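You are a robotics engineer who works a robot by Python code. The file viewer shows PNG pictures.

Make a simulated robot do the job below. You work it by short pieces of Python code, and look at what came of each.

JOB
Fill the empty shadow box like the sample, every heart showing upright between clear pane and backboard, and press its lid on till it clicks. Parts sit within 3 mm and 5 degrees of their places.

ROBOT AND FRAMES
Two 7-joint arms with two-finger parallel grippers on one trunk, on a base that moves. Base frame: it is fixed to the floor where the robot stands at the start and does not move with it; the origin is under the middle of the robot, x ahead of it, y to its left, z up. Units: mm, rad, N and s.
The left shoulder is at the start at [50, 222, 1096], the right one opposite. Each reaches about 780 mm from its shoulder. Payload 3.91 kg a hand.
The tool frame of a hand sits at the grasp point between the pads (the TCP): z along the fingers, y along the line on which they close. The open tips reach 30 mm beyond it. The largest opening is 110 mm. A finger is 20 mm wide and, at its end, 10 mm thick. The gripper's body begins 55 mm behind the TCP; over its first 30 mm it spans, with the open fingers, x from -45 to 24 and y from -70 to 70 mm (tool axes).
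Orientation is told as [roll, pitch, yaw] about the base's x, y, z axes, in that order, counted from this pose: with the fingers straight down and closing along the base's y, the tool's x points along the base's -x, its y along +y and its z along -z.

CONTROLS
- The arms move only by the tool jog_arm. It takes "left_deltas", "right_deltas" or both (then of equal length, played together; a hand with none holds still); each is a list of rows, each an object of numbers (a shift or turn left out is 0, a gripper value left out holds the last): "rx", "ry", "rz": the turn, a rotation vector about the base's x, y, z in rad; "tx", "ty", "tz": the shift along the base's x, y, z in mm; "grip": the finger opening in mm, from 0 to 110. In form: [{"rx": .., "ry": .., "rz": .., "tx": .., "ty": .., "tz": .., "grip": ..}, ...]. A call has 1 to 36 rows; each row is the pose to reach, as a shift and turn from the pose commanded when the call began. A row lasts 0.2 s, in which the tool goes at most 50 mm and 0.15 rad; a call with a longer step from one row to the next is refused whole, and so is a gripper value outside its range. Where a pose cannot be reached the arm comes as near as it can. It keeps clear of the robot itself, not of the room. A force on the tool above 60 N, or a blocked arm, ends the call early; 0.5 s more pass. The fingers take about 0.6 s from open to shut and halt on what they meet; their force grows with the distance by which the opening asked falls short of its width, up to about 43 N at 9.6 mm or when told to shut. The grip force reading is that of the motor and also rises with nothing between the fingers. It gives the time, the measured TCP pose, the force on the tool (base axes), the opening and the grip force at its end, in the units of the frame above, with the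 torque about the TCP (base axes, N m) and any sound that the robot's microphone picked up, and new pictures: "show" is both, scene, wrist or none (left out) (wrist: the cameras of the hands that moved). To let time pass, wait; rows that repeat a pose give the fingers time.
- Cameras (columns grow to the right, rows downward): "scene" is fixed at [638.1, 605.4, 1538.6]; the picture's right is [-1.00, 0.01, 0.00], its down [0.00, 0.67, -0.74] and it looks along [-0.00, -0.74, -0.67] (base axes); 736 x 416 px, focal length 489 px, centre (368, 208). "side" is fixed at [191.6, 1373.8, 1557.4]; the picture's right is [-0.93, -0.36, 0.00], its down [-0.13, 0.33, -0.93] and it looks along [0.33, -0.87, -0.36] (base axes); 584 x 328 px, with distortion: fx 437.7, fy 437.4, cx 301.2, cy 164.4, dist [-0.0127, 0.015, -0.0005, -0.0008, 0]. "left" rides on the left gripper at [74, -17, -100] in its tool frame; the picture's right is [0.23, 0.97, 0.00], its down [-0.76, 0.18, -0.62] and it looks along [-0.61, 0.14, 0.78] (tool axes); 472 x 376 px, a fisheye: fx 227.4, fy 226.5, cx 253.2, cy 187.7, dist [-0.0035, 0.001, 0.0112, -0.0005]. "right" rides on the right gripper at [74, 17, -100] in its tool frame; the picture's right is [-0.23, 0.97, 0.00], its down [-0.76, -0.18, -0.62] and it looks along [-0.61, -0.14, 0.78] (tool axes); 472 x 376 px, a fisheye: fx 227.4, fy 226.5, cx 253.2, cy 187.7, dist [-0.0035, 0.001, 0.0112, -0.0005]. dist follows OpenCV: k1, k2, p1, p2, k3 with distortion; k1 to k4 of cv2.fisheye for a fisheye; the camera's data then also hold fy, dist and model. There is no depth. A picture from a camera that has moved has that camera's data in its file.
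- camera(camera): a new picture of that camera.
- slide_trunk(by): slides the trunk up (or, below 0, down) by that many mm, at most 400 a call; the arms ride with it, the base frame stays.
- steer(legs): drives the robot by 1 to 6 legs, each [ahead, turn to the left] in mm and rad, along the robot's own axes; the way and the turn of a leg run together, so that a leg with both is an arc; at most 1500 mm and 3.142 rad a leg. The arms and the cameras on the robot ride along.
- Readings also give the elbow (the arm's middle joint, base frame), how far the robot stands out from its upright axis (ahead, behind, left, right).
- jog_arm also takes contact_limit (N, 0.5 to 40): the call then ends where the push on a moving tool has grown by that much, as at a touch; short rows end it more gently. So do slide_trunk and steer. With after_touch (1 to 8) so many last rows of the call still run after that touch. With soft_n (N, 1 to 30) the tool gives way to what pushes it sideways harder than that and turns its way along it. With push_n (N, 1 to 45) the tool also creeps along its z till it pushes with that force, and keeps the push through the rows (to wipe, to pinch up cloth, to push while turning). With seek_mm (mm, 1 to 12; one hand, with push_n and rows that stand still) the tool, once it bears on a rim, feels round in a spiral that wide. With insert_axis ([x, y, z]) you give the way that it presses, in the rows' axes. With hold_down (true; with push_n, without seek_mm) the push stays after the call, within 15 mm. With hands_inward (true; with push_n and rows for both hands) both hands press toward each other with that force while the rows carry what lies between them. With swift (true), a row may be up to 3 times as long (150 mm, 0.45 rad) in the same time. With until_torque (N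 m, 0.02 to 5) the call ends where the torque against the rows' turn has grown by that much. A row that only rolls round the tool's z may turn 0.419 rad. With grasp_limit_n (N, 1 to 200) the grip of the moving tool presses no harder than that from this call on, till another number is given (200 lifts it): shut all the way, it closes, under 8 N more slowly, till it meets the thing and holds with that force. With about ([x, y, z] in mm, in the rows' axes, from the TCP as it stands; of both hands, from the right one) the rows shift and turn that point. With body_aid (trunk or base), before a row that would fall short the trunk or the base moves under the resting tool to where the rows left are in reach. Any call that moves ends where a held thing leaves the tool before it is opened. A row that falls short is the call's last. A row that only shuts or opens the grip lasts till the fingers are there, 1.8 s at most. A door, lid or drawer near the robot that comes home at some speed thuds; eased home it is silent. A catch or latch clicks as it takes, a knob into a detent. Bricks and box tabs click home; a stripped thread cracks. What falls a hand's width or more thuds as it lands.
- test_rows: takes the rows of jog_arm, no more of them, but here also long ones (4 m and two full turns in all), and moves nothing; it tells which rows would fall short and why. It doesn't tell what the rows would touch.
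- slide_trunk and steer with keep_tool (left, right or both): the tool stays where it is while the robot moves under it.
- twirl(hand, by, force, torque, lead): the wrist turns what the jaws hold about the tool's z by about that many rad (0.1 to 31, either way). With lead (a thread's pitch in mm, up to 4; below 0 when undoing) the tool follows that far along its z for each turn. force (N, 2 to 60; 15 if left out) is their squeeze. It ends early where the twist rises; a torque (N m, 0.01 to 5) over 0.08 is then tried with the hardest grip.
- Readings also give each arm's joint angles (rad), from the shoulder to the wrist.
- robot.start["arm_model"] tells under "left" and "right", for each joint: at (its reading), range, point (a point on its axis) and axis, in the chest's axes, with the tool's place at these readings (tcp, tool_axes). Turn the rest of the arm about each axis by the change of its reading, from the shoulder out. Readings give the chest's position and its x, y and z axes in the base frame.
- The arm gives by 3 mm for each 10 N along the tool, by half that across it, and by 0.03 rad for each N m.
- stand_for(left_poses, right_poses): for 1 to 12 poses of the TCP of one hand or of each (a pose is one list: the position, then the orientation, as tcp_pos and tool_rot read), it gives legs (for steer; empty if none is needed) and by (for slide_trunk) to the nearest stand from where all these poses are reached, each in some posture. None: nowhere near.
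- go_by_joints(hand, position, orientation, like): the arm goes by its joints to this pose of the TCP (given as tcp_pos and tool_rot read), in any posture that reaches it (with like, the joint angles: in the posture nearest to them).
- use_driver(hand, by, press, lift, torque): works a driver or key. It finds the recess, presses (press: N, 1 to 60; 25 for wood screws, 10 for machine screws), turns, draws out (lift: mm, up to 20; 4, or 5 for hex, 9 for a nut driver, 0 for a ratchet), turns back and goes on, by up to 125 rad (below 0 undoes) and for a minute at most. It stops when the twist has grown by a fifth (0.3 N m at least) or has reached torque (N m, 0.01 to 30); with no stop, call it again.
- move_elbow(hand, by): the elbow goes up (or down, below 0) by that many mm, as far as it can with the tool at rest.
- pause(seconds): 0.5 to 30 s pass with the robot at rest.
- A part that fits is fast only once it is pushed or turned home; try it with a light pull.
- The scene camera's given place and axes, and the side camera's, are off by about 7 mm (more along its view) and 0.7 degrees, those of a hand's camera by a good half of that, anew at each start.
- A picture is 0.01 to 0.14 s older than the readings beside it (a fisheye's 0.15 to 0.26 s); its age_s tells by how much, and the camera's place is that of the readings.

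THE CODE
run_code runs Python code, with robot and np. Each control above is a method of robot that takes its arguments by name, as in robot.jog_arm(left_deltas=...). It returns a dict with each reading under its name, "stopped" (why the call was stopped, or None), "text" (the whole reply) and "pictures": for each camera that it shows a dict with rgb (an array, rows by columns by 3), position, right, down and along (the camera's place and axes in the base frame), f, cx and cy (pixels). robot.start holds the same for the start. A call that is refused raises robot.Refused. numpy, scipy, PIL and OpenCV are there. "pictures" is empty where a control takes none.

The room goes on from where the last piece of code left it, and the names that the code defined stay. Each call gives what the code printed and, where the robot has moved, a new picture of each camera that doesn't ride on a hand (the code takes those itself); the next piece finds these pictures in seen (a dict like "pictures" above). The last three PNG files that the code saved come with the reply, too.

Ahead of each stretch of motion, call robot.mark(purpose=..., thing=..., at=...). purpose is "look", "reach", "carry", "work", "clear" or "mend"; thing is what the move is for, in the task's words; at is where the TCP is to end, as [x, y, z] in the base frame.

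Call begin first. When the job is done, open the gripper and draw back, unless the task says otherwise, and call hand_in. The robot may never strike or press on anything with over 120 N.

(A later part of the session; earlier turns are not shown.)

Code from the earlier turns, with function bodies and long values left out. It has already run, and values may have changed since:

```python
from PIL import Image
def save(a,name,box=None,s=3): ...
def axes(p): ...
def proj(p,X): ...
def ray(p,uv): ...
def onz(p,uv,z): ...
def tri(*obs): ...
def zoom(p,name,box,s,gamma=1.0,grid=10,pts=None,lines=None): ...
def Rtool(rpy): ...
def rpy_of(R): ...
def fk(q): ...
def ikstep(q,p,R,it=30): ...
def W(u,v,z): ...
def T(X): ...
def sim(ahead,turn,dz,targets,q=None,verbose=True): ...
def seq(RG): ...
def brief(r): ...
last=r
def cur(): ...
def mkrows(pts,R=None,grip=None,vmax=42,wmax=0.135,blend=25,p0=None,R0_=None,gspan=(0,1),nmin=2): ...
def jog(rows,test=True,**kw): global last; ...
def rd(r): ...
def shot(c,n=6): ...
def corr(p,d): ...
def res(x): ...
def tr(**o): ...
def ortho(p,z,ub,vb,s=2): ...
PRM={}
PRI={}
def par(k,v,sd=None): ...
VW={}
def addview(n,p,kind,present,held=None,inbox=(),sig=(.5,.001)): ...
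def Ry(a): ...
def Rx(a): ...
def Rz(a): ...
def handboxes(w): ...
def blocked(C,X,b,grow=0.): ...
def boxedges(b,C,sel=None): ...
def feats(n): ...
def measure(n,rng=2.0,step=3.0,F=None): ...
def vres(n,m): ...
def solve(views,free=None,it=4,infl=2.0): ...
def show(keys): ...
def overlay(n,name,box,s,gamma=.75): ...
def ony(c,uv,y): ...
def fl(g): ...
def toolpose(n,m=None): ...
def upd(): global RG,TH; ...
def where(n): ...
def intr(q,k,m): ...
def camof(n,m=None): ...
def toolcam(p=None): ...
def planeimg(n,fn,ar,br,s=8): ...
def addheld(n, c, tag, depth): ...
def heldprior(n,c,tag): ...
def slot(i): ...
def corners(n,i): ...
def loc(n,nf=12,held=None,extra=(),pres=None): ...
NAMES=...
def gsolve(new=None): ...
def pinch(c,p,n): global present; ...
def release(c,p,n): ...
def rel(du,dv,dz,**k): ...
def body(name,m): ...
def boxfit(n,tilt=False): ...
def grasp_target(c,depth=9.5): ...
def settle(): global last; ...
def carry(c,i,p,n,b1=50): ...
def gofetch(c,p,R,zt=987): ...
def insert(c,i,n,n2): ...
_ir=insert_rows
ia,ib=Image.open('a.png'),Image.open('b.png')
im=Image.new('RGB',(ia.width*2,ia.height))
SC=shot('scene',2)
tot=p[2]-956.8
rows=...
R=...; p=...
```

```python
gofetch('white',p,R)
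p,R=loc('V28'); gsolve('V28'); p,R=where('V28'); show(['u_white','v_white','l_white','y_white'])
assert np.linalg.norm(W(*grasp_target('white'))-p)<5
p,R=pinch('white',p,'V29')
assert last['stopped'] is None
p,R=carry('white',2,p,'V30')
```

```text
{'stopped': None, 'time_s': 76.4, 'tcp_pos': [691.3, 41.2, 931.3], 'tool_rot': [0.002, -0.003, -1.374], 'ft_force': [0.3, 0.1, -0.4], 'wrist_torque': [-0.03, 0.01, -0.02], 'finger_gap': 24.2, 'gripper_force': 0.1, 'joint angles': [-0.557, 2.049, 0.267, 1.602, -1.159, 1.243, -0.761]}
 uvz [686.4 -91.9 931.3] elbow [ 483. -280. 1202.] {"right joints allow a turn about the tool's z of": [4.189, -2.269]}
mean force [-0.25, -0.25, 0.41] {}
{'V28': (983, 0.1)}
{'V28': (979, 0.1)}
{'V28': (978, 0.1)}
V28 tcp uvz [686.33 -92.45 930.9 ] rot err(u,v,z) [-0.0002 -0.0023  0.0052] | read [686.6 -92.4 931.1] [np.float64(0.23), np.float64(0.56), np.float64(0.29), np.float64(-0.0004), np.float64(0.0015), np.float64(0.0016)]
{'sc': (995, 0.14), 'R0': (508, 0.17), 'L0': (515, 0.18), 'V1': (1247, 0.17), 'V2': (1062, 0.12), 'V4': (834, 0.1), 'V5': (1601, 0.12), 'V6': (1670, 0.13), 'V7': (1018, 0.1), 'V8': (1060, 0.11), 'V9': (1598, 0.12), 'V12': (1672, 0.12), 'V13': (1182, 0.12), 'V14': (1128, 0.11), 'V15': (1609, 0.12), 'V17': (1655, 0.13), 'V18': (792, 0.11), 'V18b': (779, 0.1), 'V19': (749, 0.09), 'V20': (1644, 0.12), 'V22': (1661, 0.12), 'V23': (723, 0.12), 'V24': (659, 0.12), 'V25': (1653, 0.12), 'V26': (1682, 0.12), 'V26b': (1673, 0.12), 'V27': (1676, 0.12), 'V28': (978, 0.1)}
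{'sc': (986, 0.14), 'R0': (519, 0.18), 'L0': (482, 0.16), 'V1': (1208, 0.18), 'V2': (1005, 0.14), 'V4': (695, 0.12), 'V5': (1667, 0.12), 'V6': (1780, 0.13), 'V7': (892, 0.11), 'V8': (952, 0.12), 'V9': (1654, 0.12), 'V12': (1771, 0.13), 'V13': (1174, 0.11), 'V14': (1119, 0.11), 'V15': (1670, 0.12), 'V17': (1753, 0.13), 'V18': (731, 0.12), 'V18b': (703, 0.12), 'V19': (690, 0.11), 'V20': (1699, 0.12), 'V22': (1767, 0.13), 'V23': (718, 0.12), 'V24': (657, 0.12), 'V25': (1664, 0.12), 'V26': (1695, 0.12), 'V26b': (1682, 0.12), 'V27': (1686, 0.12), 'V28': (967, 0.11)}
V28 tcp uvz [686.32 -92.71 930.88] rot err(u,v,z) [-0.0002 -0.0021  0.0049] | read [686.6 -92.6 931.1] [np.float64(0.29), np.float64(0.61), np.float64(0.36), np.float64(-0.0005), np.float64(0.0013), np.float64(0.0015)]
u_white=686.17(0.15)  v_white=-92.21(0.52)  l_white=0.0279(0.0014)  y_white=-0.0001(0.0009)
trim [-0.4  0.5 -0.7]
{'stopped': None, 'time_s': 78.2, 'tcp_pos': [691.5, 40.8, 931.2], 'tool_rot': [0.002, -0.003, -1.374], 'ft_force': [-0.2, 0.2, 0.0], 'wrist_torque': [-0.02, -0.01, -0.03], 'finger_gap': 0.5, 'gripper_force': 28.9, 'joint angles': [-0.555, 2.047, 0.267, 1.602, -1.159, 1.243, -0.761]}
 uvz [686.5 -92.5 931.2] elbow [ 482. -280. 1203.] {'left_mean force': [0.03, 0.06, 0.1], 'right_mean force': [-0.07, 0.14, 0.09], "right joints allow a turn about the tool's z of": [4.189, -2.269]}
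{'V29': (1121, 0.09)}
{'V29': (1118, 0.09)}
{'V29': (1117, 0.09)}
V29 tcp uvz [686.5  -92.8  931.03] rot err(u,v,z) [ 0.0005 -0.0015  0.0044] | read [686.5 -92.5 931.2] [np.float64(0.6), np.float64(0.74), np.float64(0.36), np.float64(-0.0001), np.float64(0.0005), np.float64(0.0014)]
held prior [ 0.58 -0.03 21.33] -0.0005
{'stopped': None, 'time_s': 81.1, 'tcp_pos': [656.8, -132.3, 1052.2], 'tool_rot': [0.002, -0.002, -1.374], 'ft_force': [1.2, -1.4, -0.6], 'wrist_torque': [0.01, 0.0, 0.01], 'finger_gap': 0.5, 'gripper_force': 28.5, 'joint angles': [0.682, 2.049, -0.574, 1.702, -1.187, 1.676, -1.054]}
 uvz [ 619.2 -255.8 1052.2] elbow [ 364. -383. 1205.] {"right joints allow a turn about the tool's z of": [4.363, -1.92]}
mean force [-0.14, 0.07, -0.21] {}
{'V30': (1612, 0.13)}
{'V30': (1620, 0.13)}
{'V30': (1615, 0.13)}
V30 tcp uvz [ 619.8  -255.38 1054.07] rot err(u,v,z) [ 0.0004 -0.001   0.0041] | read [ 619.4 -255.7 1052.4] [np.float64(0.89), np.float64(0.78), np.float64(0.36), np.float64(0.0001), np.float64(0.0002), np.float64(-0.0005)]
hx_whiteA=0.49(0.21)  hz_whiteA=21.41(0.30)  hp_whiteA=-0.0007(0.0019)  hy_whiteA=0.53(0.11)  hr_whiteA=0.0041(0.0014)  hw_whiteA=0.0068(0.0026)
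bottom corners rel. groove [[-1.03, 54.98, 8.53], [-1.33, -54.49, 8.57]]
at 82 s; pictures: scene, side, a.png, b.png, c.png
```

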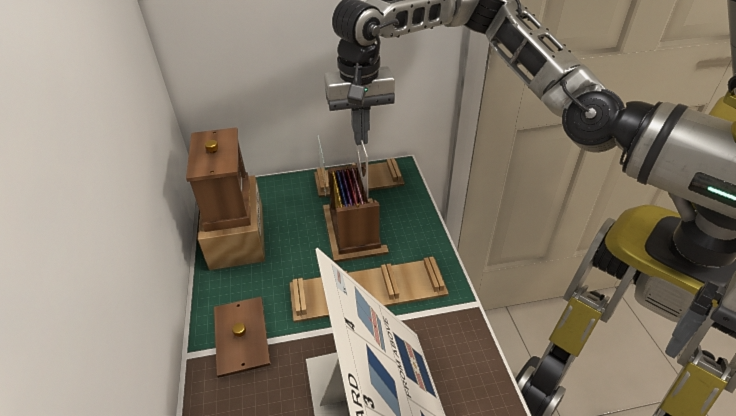

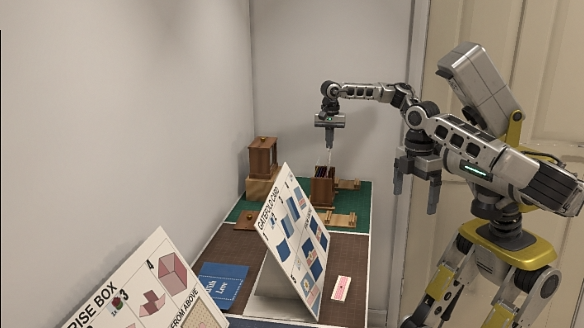

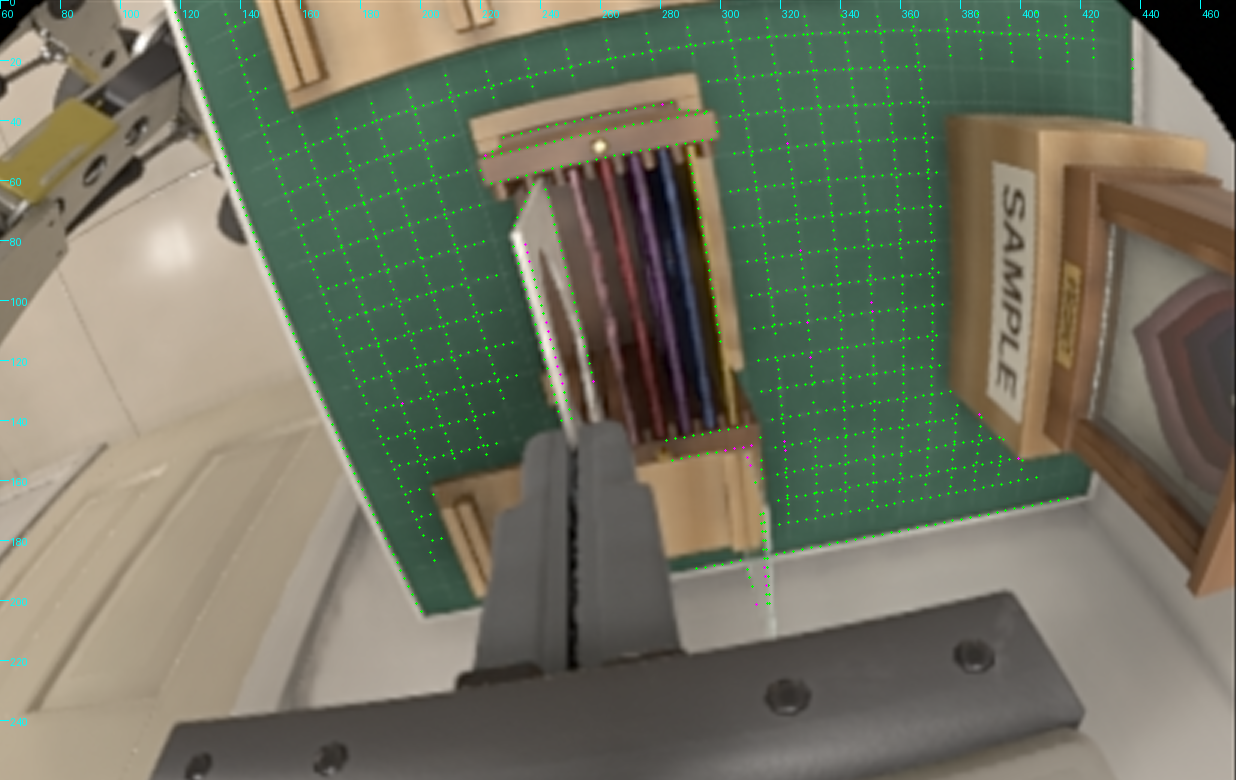

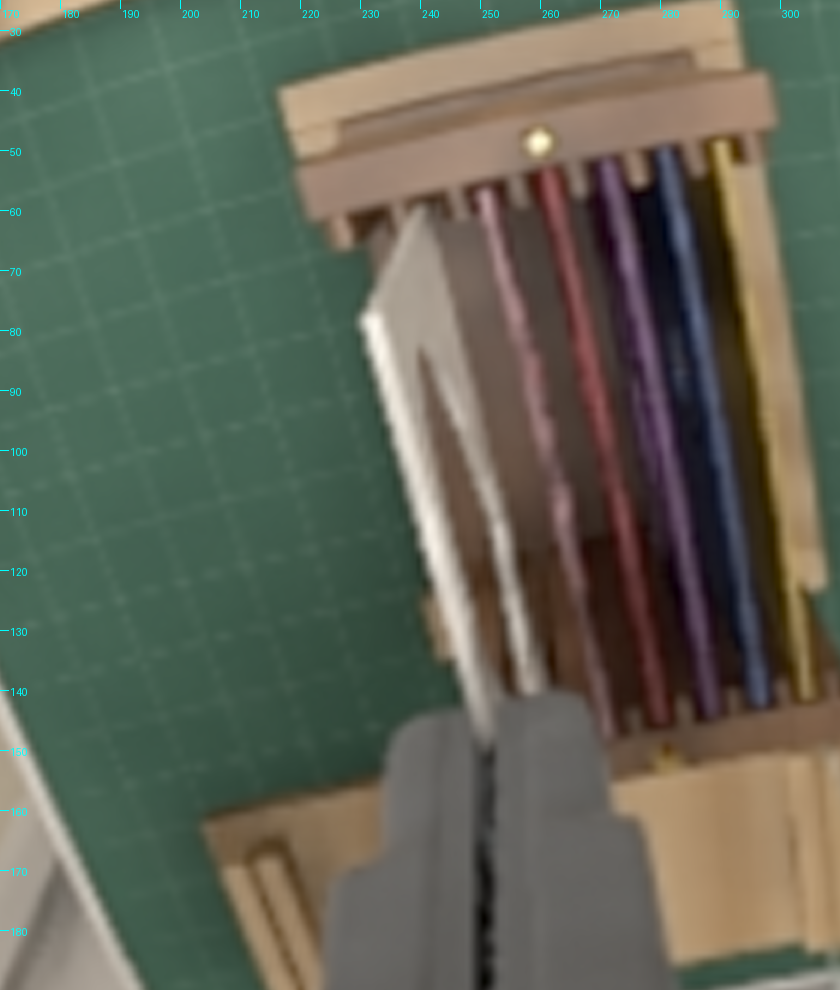

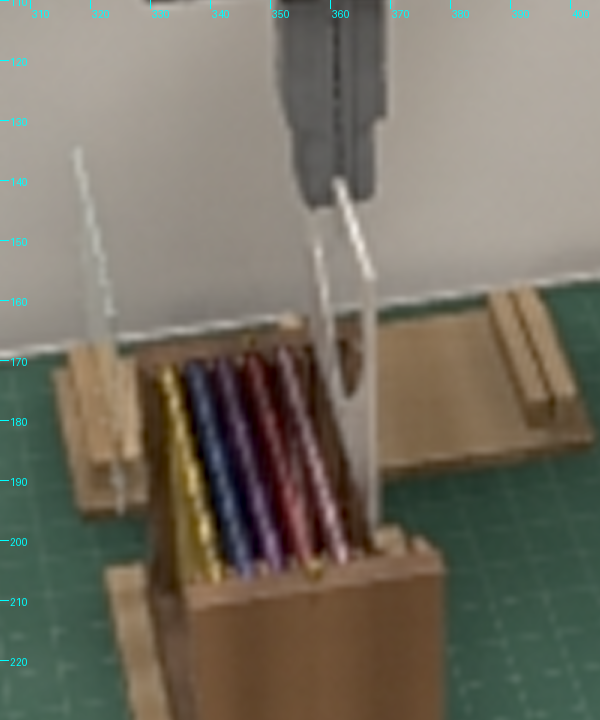

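```python
def insert2(c,i,n,n2,dvb=0.):
    p,R=toolpose(n); cc=corners(n,i); du,dv,gap=-cc[:,0].mean(),-cc[:,1].mean()+dvb,cc[:,2].min()
    tot=p[2]-956.8
    zs=[gap*.4,gap-2,gap,gap+2,gap+5,gap+10]+list(np.linspace(gap+10,tot-3,5)[1:])+[tot]
    robot.mark(purpose='carry',thing=NAMES[c],at=(p+W(du,dv,-tot)).tolist())
    jog([rel(du,dv,-z) for z in zs],contact_limit=3)
    p,R=loc(n2,12,held=(c,c+'A',9)); corners(n2,i)
    zoom(VW[n2]['p'],'b.png',(110,20,330,230),3,.7); VW.pop(n2)
    return p,R
p,R=insert2('white',2,'V30','V31',.2)
if last['stopped'] is None and abs(last['right_ft_force'][2])<1.5:
    p,R=release('white',p,'V32')
```

```text
bottom corners rel. groove [[-1.03, 54.98, 8.53], [-1.33, -54.49, 8.57]]
{'stopped': None, 'time_s': 86.4, 'tcp_pos': [658.2, -132.0, 955.0], 'tool_rot': [0.002, -0.002, -1.374], 'ft_force': [-0.2, 0.6, 1.0], 'wrist_torque': [0.0, 0.0, -0.01], 'finger_gap': 0.5, 'gripper_force': 28.2, 'joint angles': [0.709, 2.021, -0.874, 1.803, -1.265, 1.388, -1.038]}
 uvz [ 620.7 -255.8  955. ] elbow [ 367. -386. 1193.] {"right joints allow a turn about the tool's z of": [4.538, -1.92]}
{'V31': (1695, 0.12)}
{'V31': (1699, 0.12)}
{'V31': (1698, 0.12)}
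V31 tcp uvz [ 621.43 -256.2   959.01] rot err(u,v,z) [0.0007 0.0001 0.0042] | read [ 620.7 -255.8  955. ] [np.float64(0.71), np.float64(1.44), np.float64(-2.38), np.float64(0.0004), np.float64(0.0003), np.float64(0.0012)]
bottom corners rel. groove [[-0.42, 54.2, -86.51], [-0.73, -55.26, -86.51]]
{'stopped': None, 'time_s': 87.0, 'tcp_pos': [658.1, -131.9, 955.4], 'tool_rot': [0.002, -0.002, -1.374], 'ft_force': [1.0, -0.3, -0.1], 'wrist_torque': [0.0, 0.01, -0.04], 'finger_gap': 10.4, 'gripper_force': 0.1, 'joint angles': [0.709, 2.021, -0.874, 1.805, -1.265, 1.389, -1.038]}
 uvz [ 620.6 -255.6  955.4] elbow [ 366. -387. 1193.] {'left_mean force': [-0.21, 0.11, 0.21], 'right_mean force': [0.08, 0.18, -0.17], "right joints allow a turn about the tool's z of": [4.538, -1.92]}
{'V32': (1612, 0.12)}
{'V32': (1611, 0.12)}
{'V32': (1612, 0.12)}
V32 tcp uvz [ 621.23 -256.    957.35] rot err(u,v,z) [ 0.0003 -0.0002  0.0047] | read [ 620.6 -255.6  955.4] [np.float64(0.5), np.float64(0.08), np.float64(-0.8), np.float64(0.0003), np.float64(0.0008), np.float64(0.0009)]
at 87 s; pictures: scene, side, b.png, a.png, c.png
```

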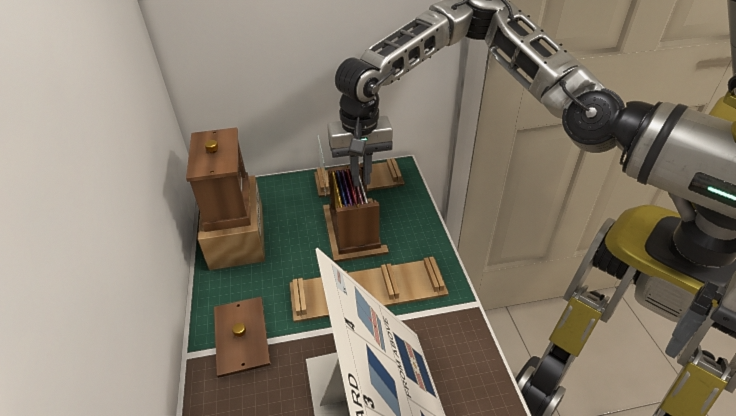

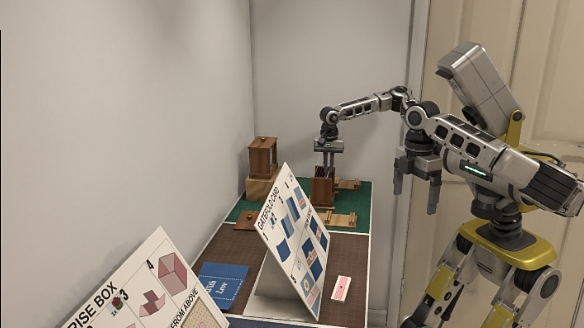

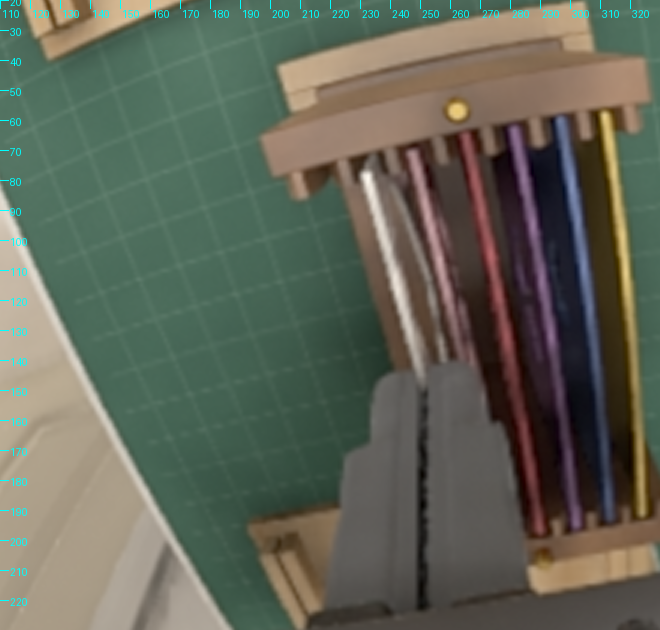

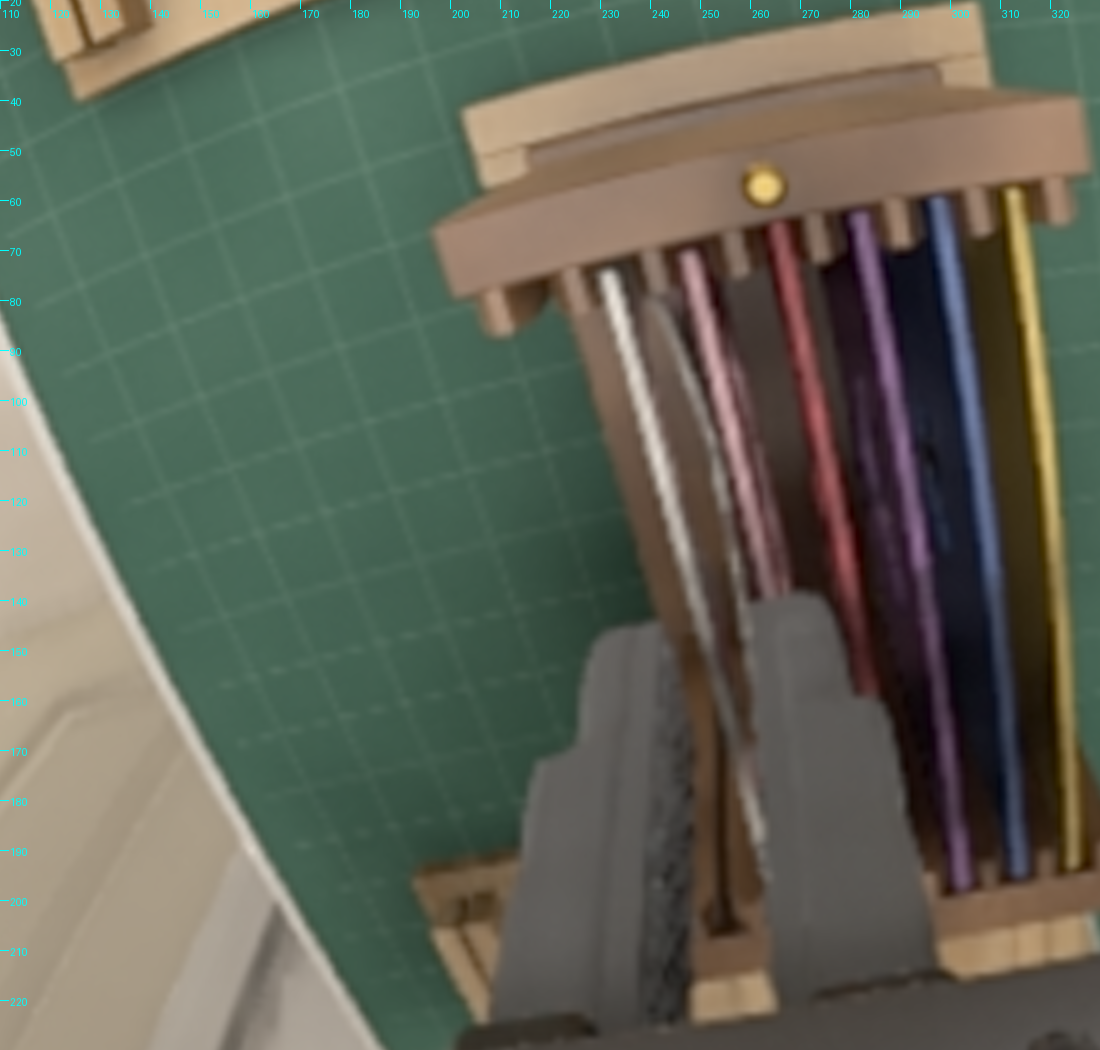

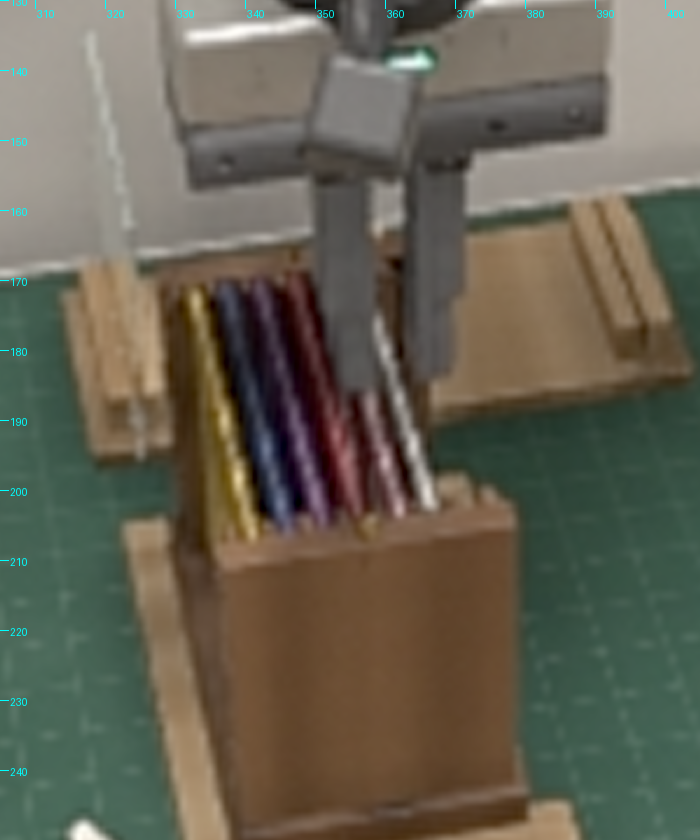

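```python
show(['u_pane','v_pane','l_pane','y_pane','u_pur','v_pur','u_pink','v_pink','rLv','rRv','rhv','dz0','H','W','bv','mv1'])
PRM['v_pane']=PRM['v_pur']; PRM['l_pane']=-.028; PRM['u_pane']=PRM['u_pur']+85; PRM['y_pane']=0
c,Rc,h=body('pane',PRM); pts=[c+Rc@(h*[a,b,d]) for a in(1,-1) for b in(1,-1) for d in(1,-1)]
zoom(camof('V14'),'a.png',(310,35,400,205),7,.7,pts=pts)
zoom(camof('V24'),'b.png',(380,30,472,200),7,.7,pts=pts)
```

```text
u_pane=686.14(0.27)  v_pane=-416.20(0.62)  l_pane=-0.0420(0.0028)  y_pane=-0.0001(0.0022)  u_pur=601.15(0.31)  v_pur=-417.81(0.58)  u_pink=515.92(0.18)  v_pink=-417.43(0.53)  rLv=-96.86(17.48)  rRv=-416.97(19.96)  rhv=44.80(2.99)  dz0=8.04(0.22)  H=100.11(0.23)  W=109.47(0.09)  bv=-14.34(0.52)  mv1=-26.66(0.53)
at 87 s; pictures: a.png, b.png
```

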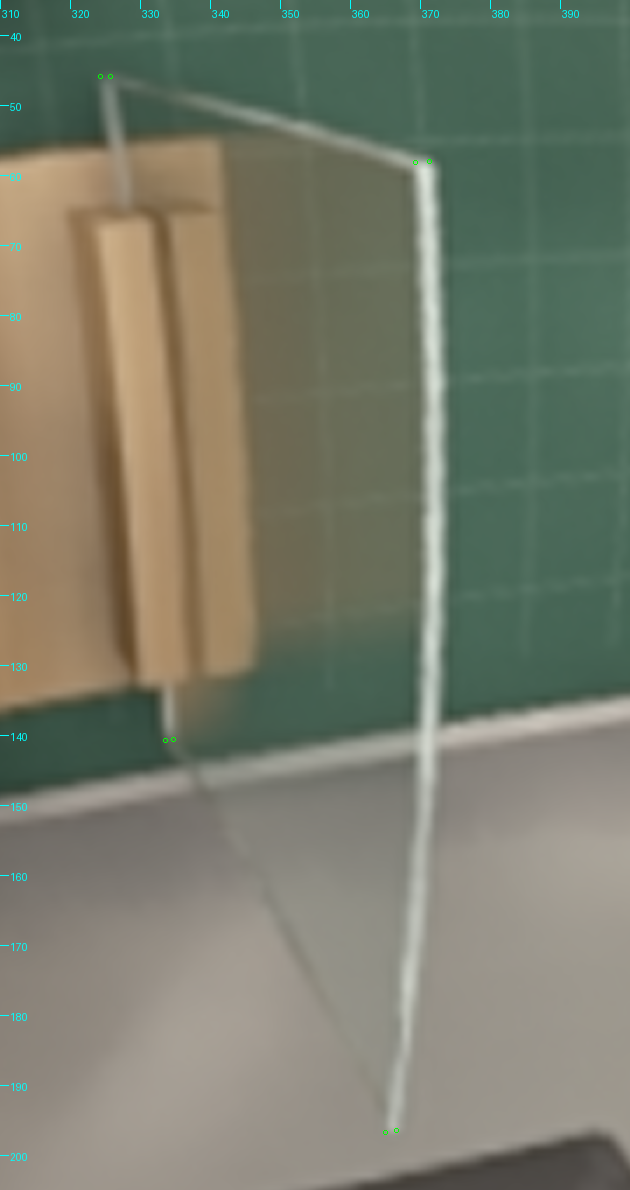

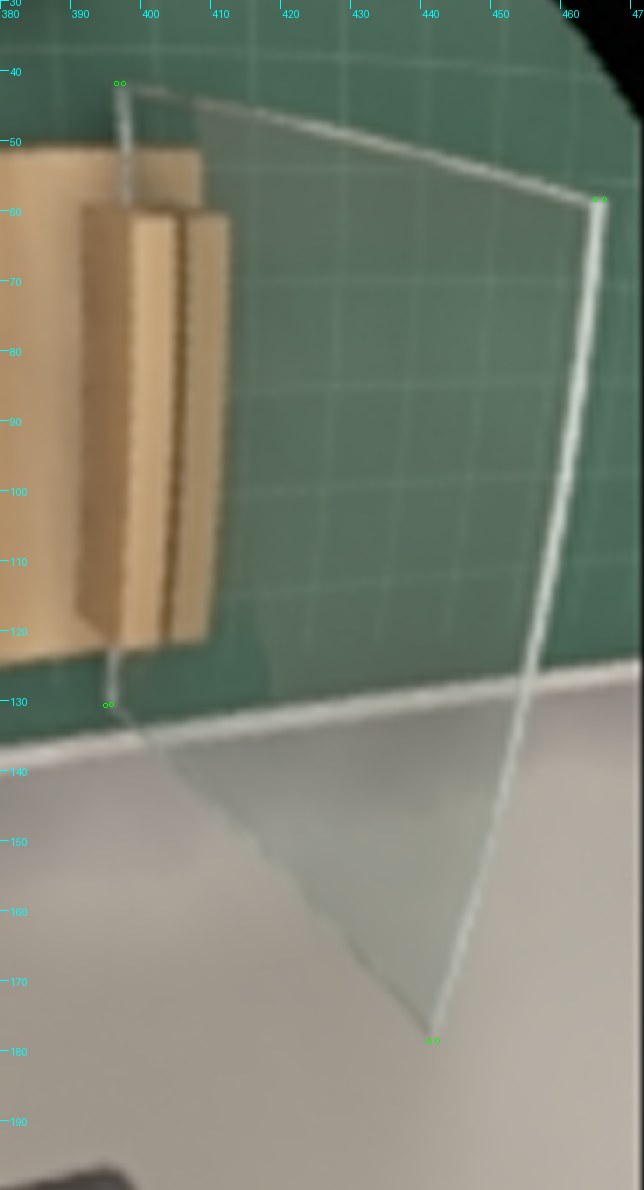

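```python
PRM['v_pane']=-417.7; PRM['u_pane']=686.4; par('rLv',-92.3,.1); par('rRv',-417.6,.1)
for k,sd_ in(('u_pane',.05),('v_pane',.05),('l_pane',.0005)): PRI[k]=(PRM[k],sd_)
gofetch('pane',p,R)
p,R=loc('V33',pres=[])
assert np.linalg.norm(W(*grasp_target('pane'))-p)<5
p,R=pinch('pane',p,'V34')
assert last['stopped'] is None
par('hy_paneA',.6,.15); par('hr_paneA',.003,.002); par('hw_paneA',.006,.002); PRI['hx_paneA']=(PRM['hx_paneA'],.15)
p,R=carry('pane',1,p,'V35')
c,Rc,h=body('heldV35',PRM); zoom(camof('V35'),'a.png',(210,35,275,100),12,.7,pts=[c+Rc@(h*[a,1,b]) for a in(1,-1) for b in(1,-1)])
```

```text
{'stopped': None, 'time_s': 89.4, 'tcp_pos': [752.6, -278.8, 930.4], 'tool_rot': [0.001, -0.005, -1.374], 'ft_force': [-0.2, 0.2, -0.7], 'wrist_torque': [-0.01, 0.02, 0.01], 'finger_gap': 24.4, 'gripper_force': 0.0, 'joint angles': [0.667, 1.857, -0.988, 1.086, -1.234, 1.421, -1.646]}
 uvz [ 685.2 -417.9  930.4] elbow [ 400. -379. 1153.] {"right joints allow a turn about the tool's z of": [5.411, -1.396]}
mean force [-0.31, -0.46, 0.11] {}
{'V33': (1342, 0.12)}
{'V33': (1338, 0.12)}
{'V33': (1328, 0.12)}
V33 tcp uvz [ 684.54 -417.57  930.24] rot err(u,v,z) [0.0013 0.0005 0.0042] | read [ 685.3 -417.5  930.6] [np.float64(0.46), np.float64(0.39), np.float64(0.14), np.float64(0.0022), np.float64(0.0012), np.float64(0.001)]
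trim [ 1.3 -0.1 -0. ]
{'stopped': None, 'time_s': 91.4, 'tcp_pos': [752.7, -278.4, 930.7], 'tool_rot': [0.002, -0.005, -1.374], 'ft_force': [0.4, -0.7, -0.4], 'wrist_torque': [-0.03, -0.05, 0.0], 'finger_gap': 0.0, 'gripper_force': 43.6, 'joint angles': [0.668, 1.859, -0.986, 1.087, -1.234, 1.419, -1.644]}
 uvz [ 685.4 -417.6  930.7] elbow [ 403. -377. 1155.] {'left_mean force': [0.0, -0.11, 0.05], 'right_mean force': [-0.08, -0.04, 0.08], "right joints allow a turn about the tool's z of": [5.411, -1.396]}
{'V34': (1361, 0.13)}
{'V34': (1352, 0.12)}
{'V34': (1341, 0.12)}
V34 tcp uvz [ 684.55 -417.58  930.56] rot err(u,v,z) [ 0.0012 -0.0001  0.004 ] | read [ 685.4 -417.6  930.7] [np.float64(0.32), np.float64(0.53), np.float64(-0.02), np.float64(0.002), np.float64(0.0009), np.float64(0.0007)]
held prior [-0.14 -0.   20.86] -0.0012
{'stopped': None, 'time_s': 94.3, 'tcp_pos': [650.0, -133.0, 1052.2], 'tool_rot': [0.005, 0.0, -1.374], 'ft_force': [0.2, 0.6, 0.4], 'wrist_torque': [0.01, 0.0, 0.0], 'finger_gap': 0.0, 'gripper_force': 43.3, 'joint angles': [0.698, 2.08, -0.607, 1.737, -1.169, 1.651, -1.051]}
 uvz [ 612.4 -255.2 1052.2] elbow [ 353. -383. 1209.] {"right joints allow a turn about the tool's z of": [4.363, -1.92]}
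mean force [0.17, -0.15, -0.07] {}
{'V35': (1594, 0.13)}
{'V35': (1569, 0.12)}
{'V35': (1565, 0.12)}
V35 tcp uvz [ 612.33 -255.71 1052.67] rot err(u,v,z) [ 0.001  -0.003   0.0037] | read [ 612.6 -255.2 1052.2] [np.float64(0.94), np.float64(0.27), np.float64(-0.67), np.float64(0.0008), np.float64(-0.0005), np.float64(0.0009)]
hx_paneA=-0.1578(0.1433)  hz_paneA=20.83(0.29)  hp_paneA=-0.0011(0.0020)  hy_paneA=0.6390(0.0905)  hr_paneA=0.0008(0.0015)  hw_paneA=0.0056(0.0018)
bottom corners rel. groove [[2.13, 54.05, 7.72], [1.92, -55.42, 7.72]]
at 95 s; pictures: scene, side, b.png, c.png, a.png
```

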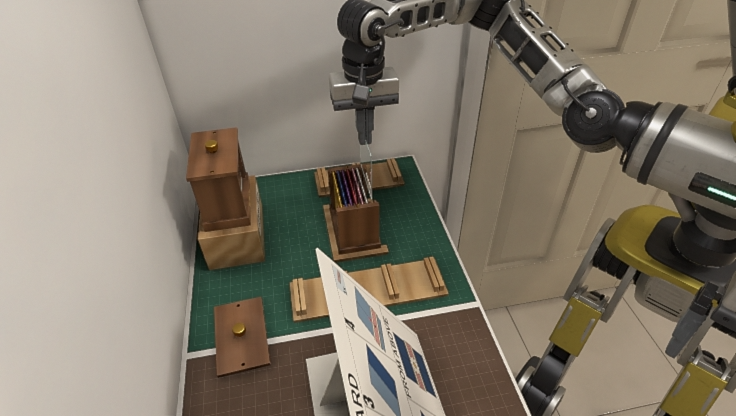

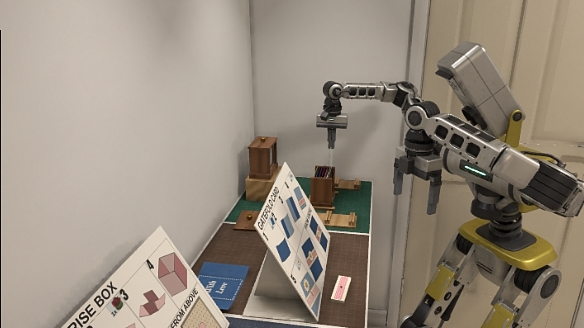

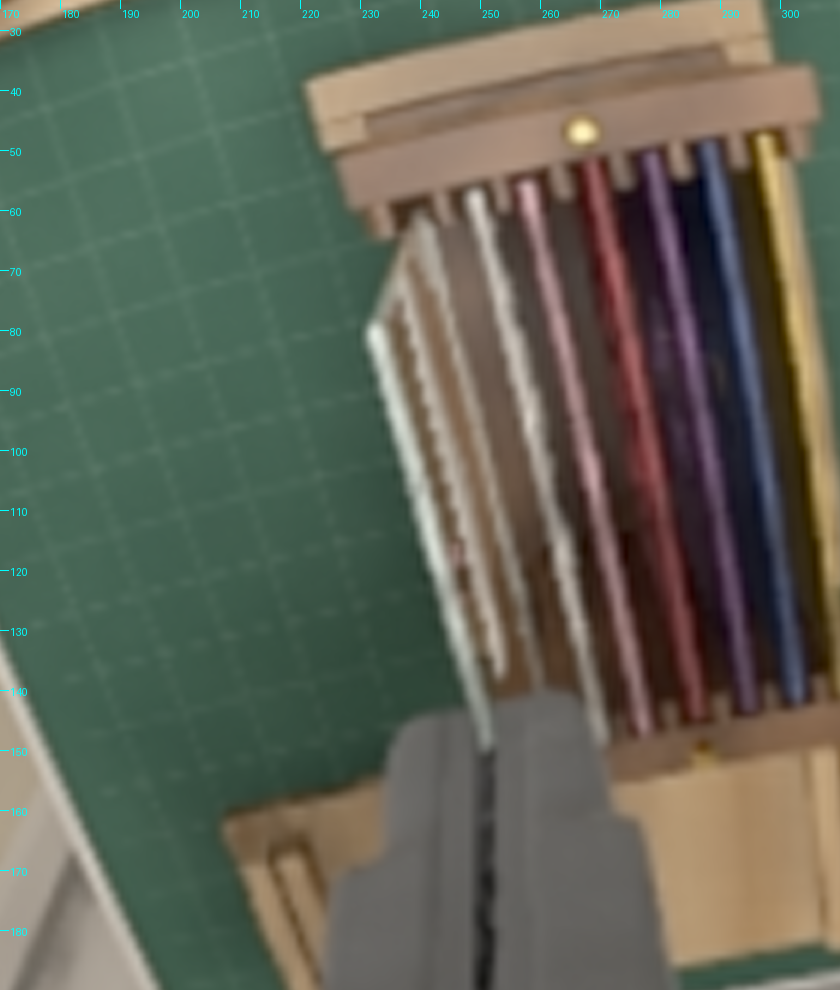

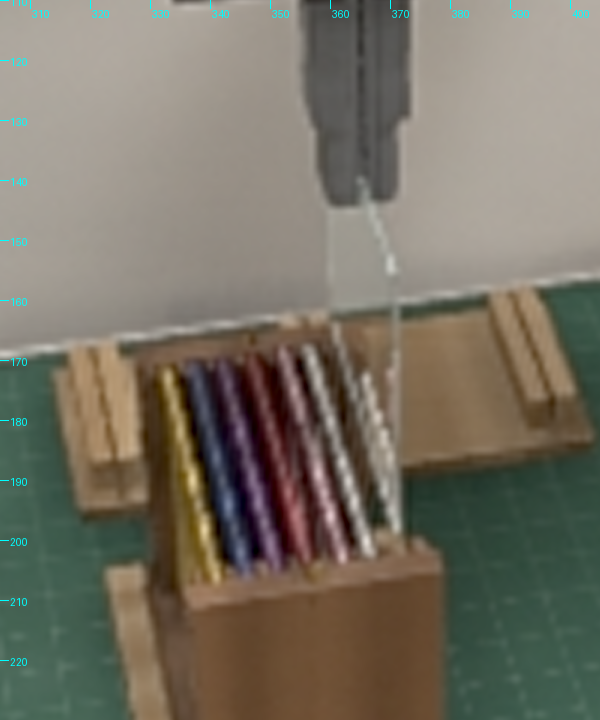

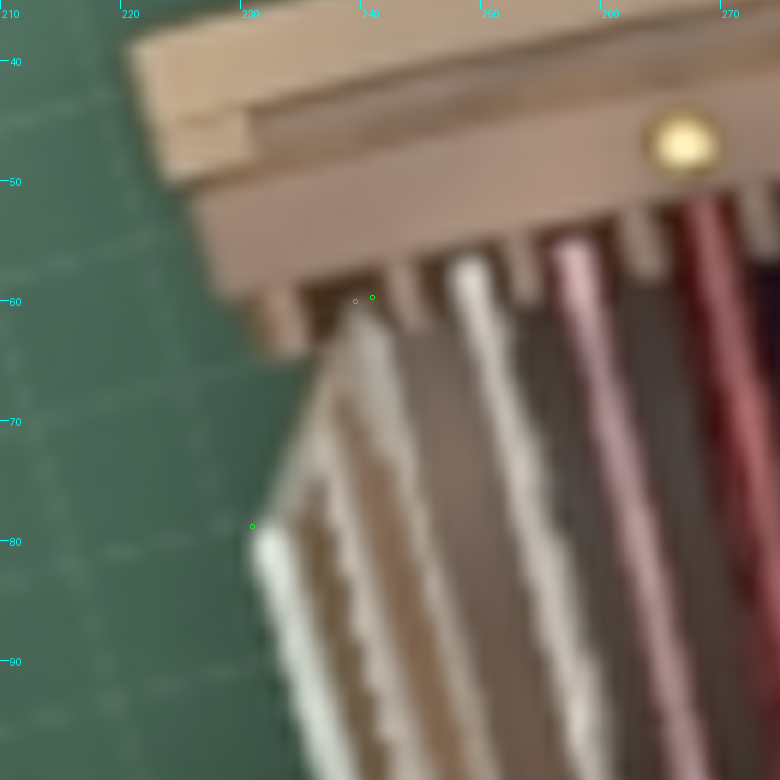

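```python
robot.mark(purpose='carry',thing=NAMES['pane'],at=(p+W(-2,.9,956.8-p[2])).tolist())
jog([rel(-1.7,.9,-2.5),rel(-1.7,.9,-5)]); settle()
p,R=loc('V36',16,held=('pane','paneA',9)); cc=corners('V36',1)
du,dv=-cc[:,0].mean(),-cc[:,1].mean()+.15
print(du,dv)
if abs(dv)<1.3 and abs(du)<2:
    tot=p[2]-956.8
    rows=[rel(du*.7,dv*.8,-1),rel(du*.7,dv*.8,-3),rel(du*.7,dv*.8,-5),rel(du*.7,dv*.8,-8),rel(du*.7,dv*.8,-13)]+[rel(du*.7+.4,dv*.8,-z) for z in list(np.linspace(13,tot-3,5)[1:])+[tot]]
    jog(rows,contact_limit=3)
    p,R=loc('V37',12,held=('pane','paneA',9)); corners('V37',1); VW.pop('V37')
    if last['stopped'] is None and abs(last['right_ft_force'][2])<1.5:
        p,R=release('pane',p,'V38')
```

```text
{'stopped': None, 'time_s': 95.4, 'tcp_pos': [647.3, -134.0, 1047.7], 'tool_rot': [0.004, 0.0, -1.374], 'ft_force': [0.6, 0.2, 0.1], 'wrist_torque': [0.03, 0.01, -0.01], 'finger_gap': 0.0, 'gripper_force': 43.4, 'joint angles': [0.71, 2.087, -0.63, 1.754, -1.168, 1.635, -1.047]}
 uvz [ 609.6 -255.6 1047.7] elbow [ 350. -386. 1213.] {"right joints allow a turn about the tool's z of": [4.363, -1.92]}
mean force [0.18, -0.09, -0.01] {}
{'V36': (1582, 0.13)}
{'V36': (1589, 0.13)}
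{'V36': (1588, 0.12)}
V36 tcp uvz [ 609.62 -255.44 1048.35] rot err(u,v,z) [ 0.001  -0.0025  0.0041] | read [ 609.6 -255.6 1047.7] [np.float64(-0.17), np.float64(-0.3), np.float64(-0.96), np.float64(-0.0005), np.float64(-0.0001), np.float64(-0.0004)]
bottom corners rel. groove [[-0.72, 54.28, 3.46], [-0.82, -55.18, 3.48]]
0.7719163307673966 0.601231633200635
{'stopped': None, 'time_s': 100.5, 'tcp_pos': [646.9, -132.4, 955.1], 'tool_rot': [0.004, 0.0, -1.374], 'ft_force': [0.0, -0.9, 0.5], 'wrist_torque': [0.0, 0.02, -0.01], 'finger_gap': 0.0, 'gripper_force': 43.0, 'joint angles': [0.728, 2.054, -0.902, 1.857, -1.258, 1.367, -1.021]}
 uvz [ 609.5 -254.   955.1] elbow [ 355. -387. 1196.] {"right joints allow a turn about the tool's z of": [4.538, -1.92]}
{'V37': (1693, 0.13)}
{'V37': (1684, 0.13)}
{'V37': (1683, 0.13)}
V37 tcp uvz [ 609.98 -253.99  958.05] rot err(u,v,z) [ 0.0007 -0.0022  0.0042] | read [ 609.5 -254.   955.1] [np.float64(-0.66), np.float64(1.4), np.float64(-2.0), np.float64(0.0001), np.float64(0.0001), np.float64(0.0009)]
bottom corners rel. groove [[-0.43, 55.73, -86.93], [-0.57, -53.74, -86.88]]
{'stopped': None, 'time_s': 101.1, 'tcp_pos': [646.8, -132.3, 955.1], 'tool_rot': [0.004, 0.0, -1.374], 'ft_force': [-0.7, -0.4, 0.4], 'wrist_torque': [0.04, -0.04, 0.0], 'finger_gap': 10.2, 'gripper_force': 0.0, 'joint angles': [0.728, 2.054, -0.902, 1.857, -1.258, 1.367, -1.021]}
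 uvz [ 609.4 -253.9  955.1] elbow [ 355. -387. 1196.] {'left_mean force': [-0.23, 0.01, -0.01], 'right_mean force': [0.03, 0.08, -0.07], "right joints allow a turn about the tool's z of": [4.538, -1.92]}
{'V38': (1602, 0.12)}
{'V38': (1602, 0.13)}
{'V38': (1596, 0.12)}
V38 tcp uvz [ 609.95 -253.96  955.84] rot err(u,v,z) [ 0.0005 -0.0019  0.0043] | read [ 609.4 -253.9  955.1] [np.float64(-0.59), np.float64(0.05), np.float64(-0.22), np.float64(-0.0002), np.float64(-0.0002), np.float64(0.0008)]
at 101 s; pictures: scene, side, a.png, c.png
```

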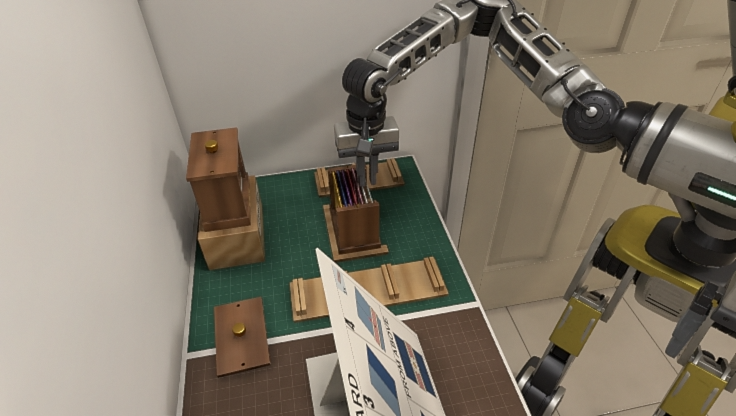

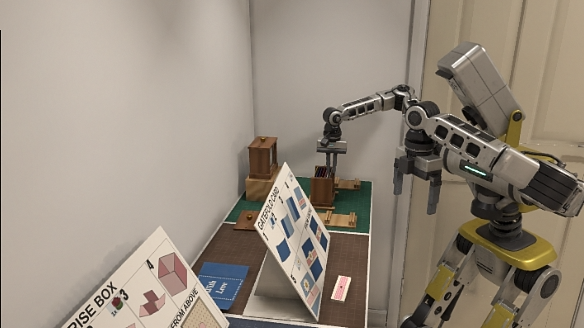

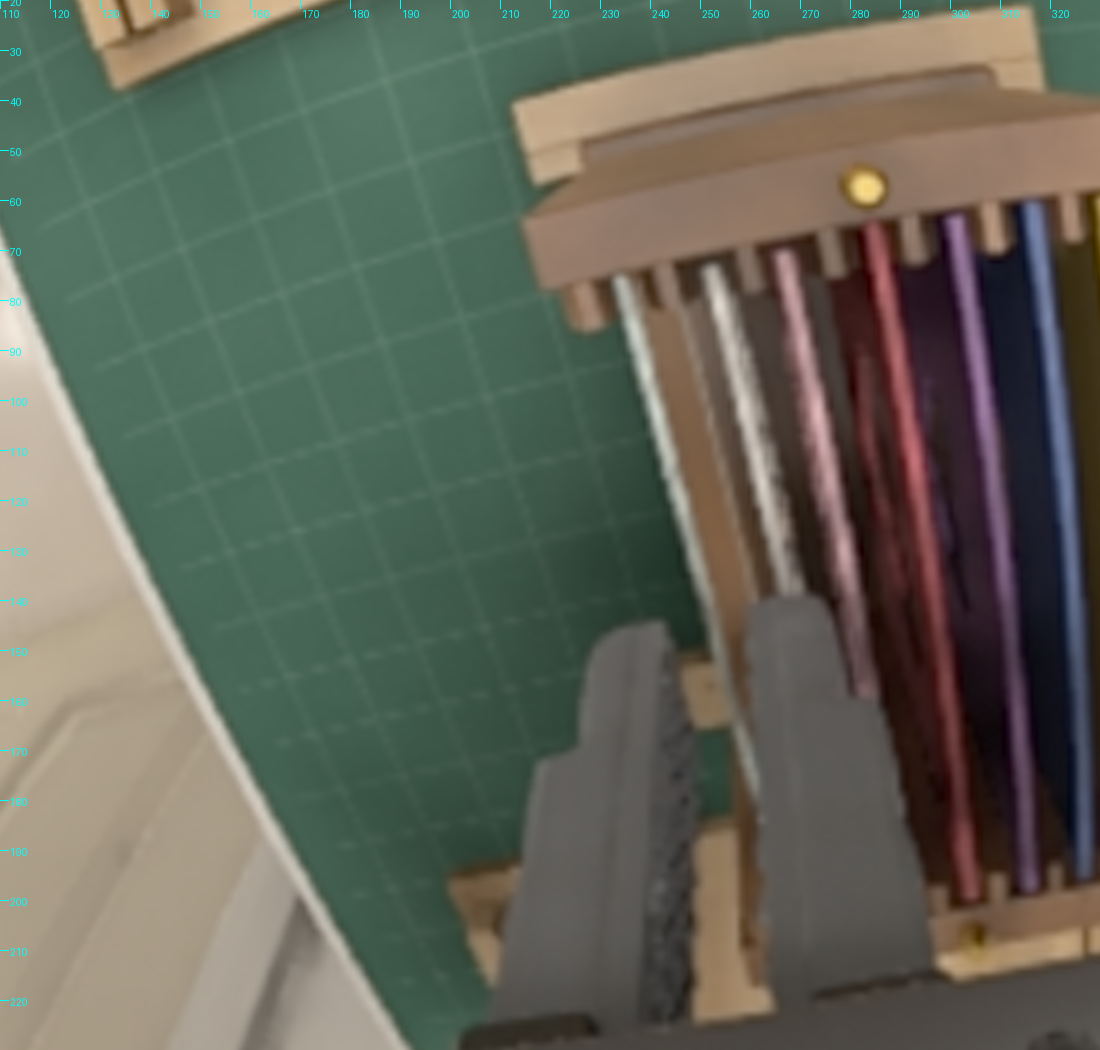

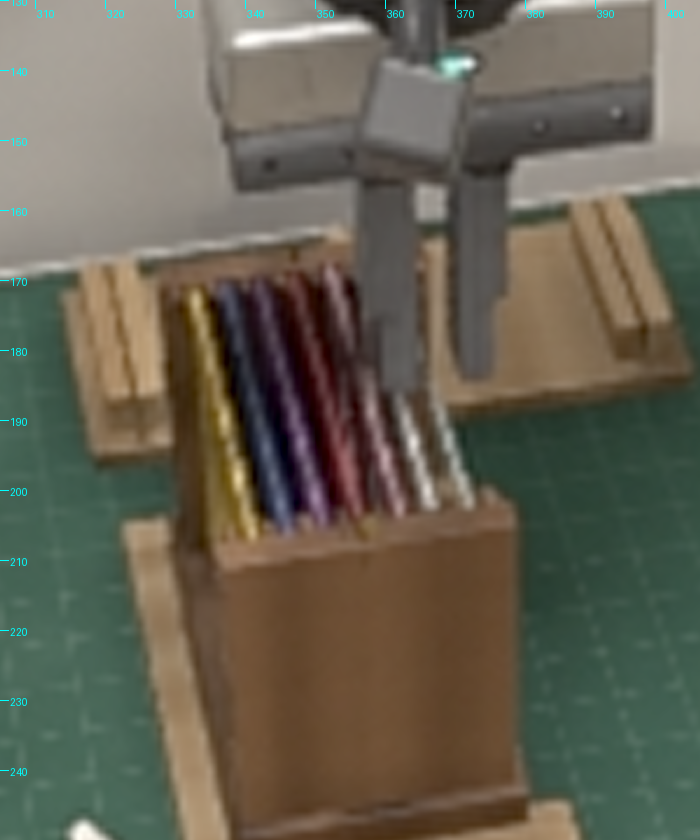

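```python
def montage(items,name,s,gamma=.7):
    ims=[]
    for n,box,*rest in items:
        zoom(camof(n) if isinstance(n,str) else n,'_t.jpg',box,rest[0] if rest else s,gamma,pts=rest[1] if len(rest)>1 else None); ims.append(Image.open('_t.jpg').copy())
    im=Image.new('RGB',(sum(i.width for i in ims),max(i.height for i in ims))); x=0
    for i in ims: im.paste(i,(x,0)); x+=i.width
    im.save(name)
montage([('V8',(285,0,400,125)),('V29',(365,0,465,125))],'a.png',7)
montage([('sc',(205,290,280,385),9),('V1',(175,160,220,210),9),('sc',(180,120,250,190),7)],'b.png',9)
montage([('V6',(155,75,190,110)),('V1',(102,72,132,102)),('V1',(48,58,78,88)),('sc',(342,190,372,220)),('V38',(290,192,320,222))],'c.png',10)
```

```text
at 101 s; pictures: a.png, b.png, c.png
```

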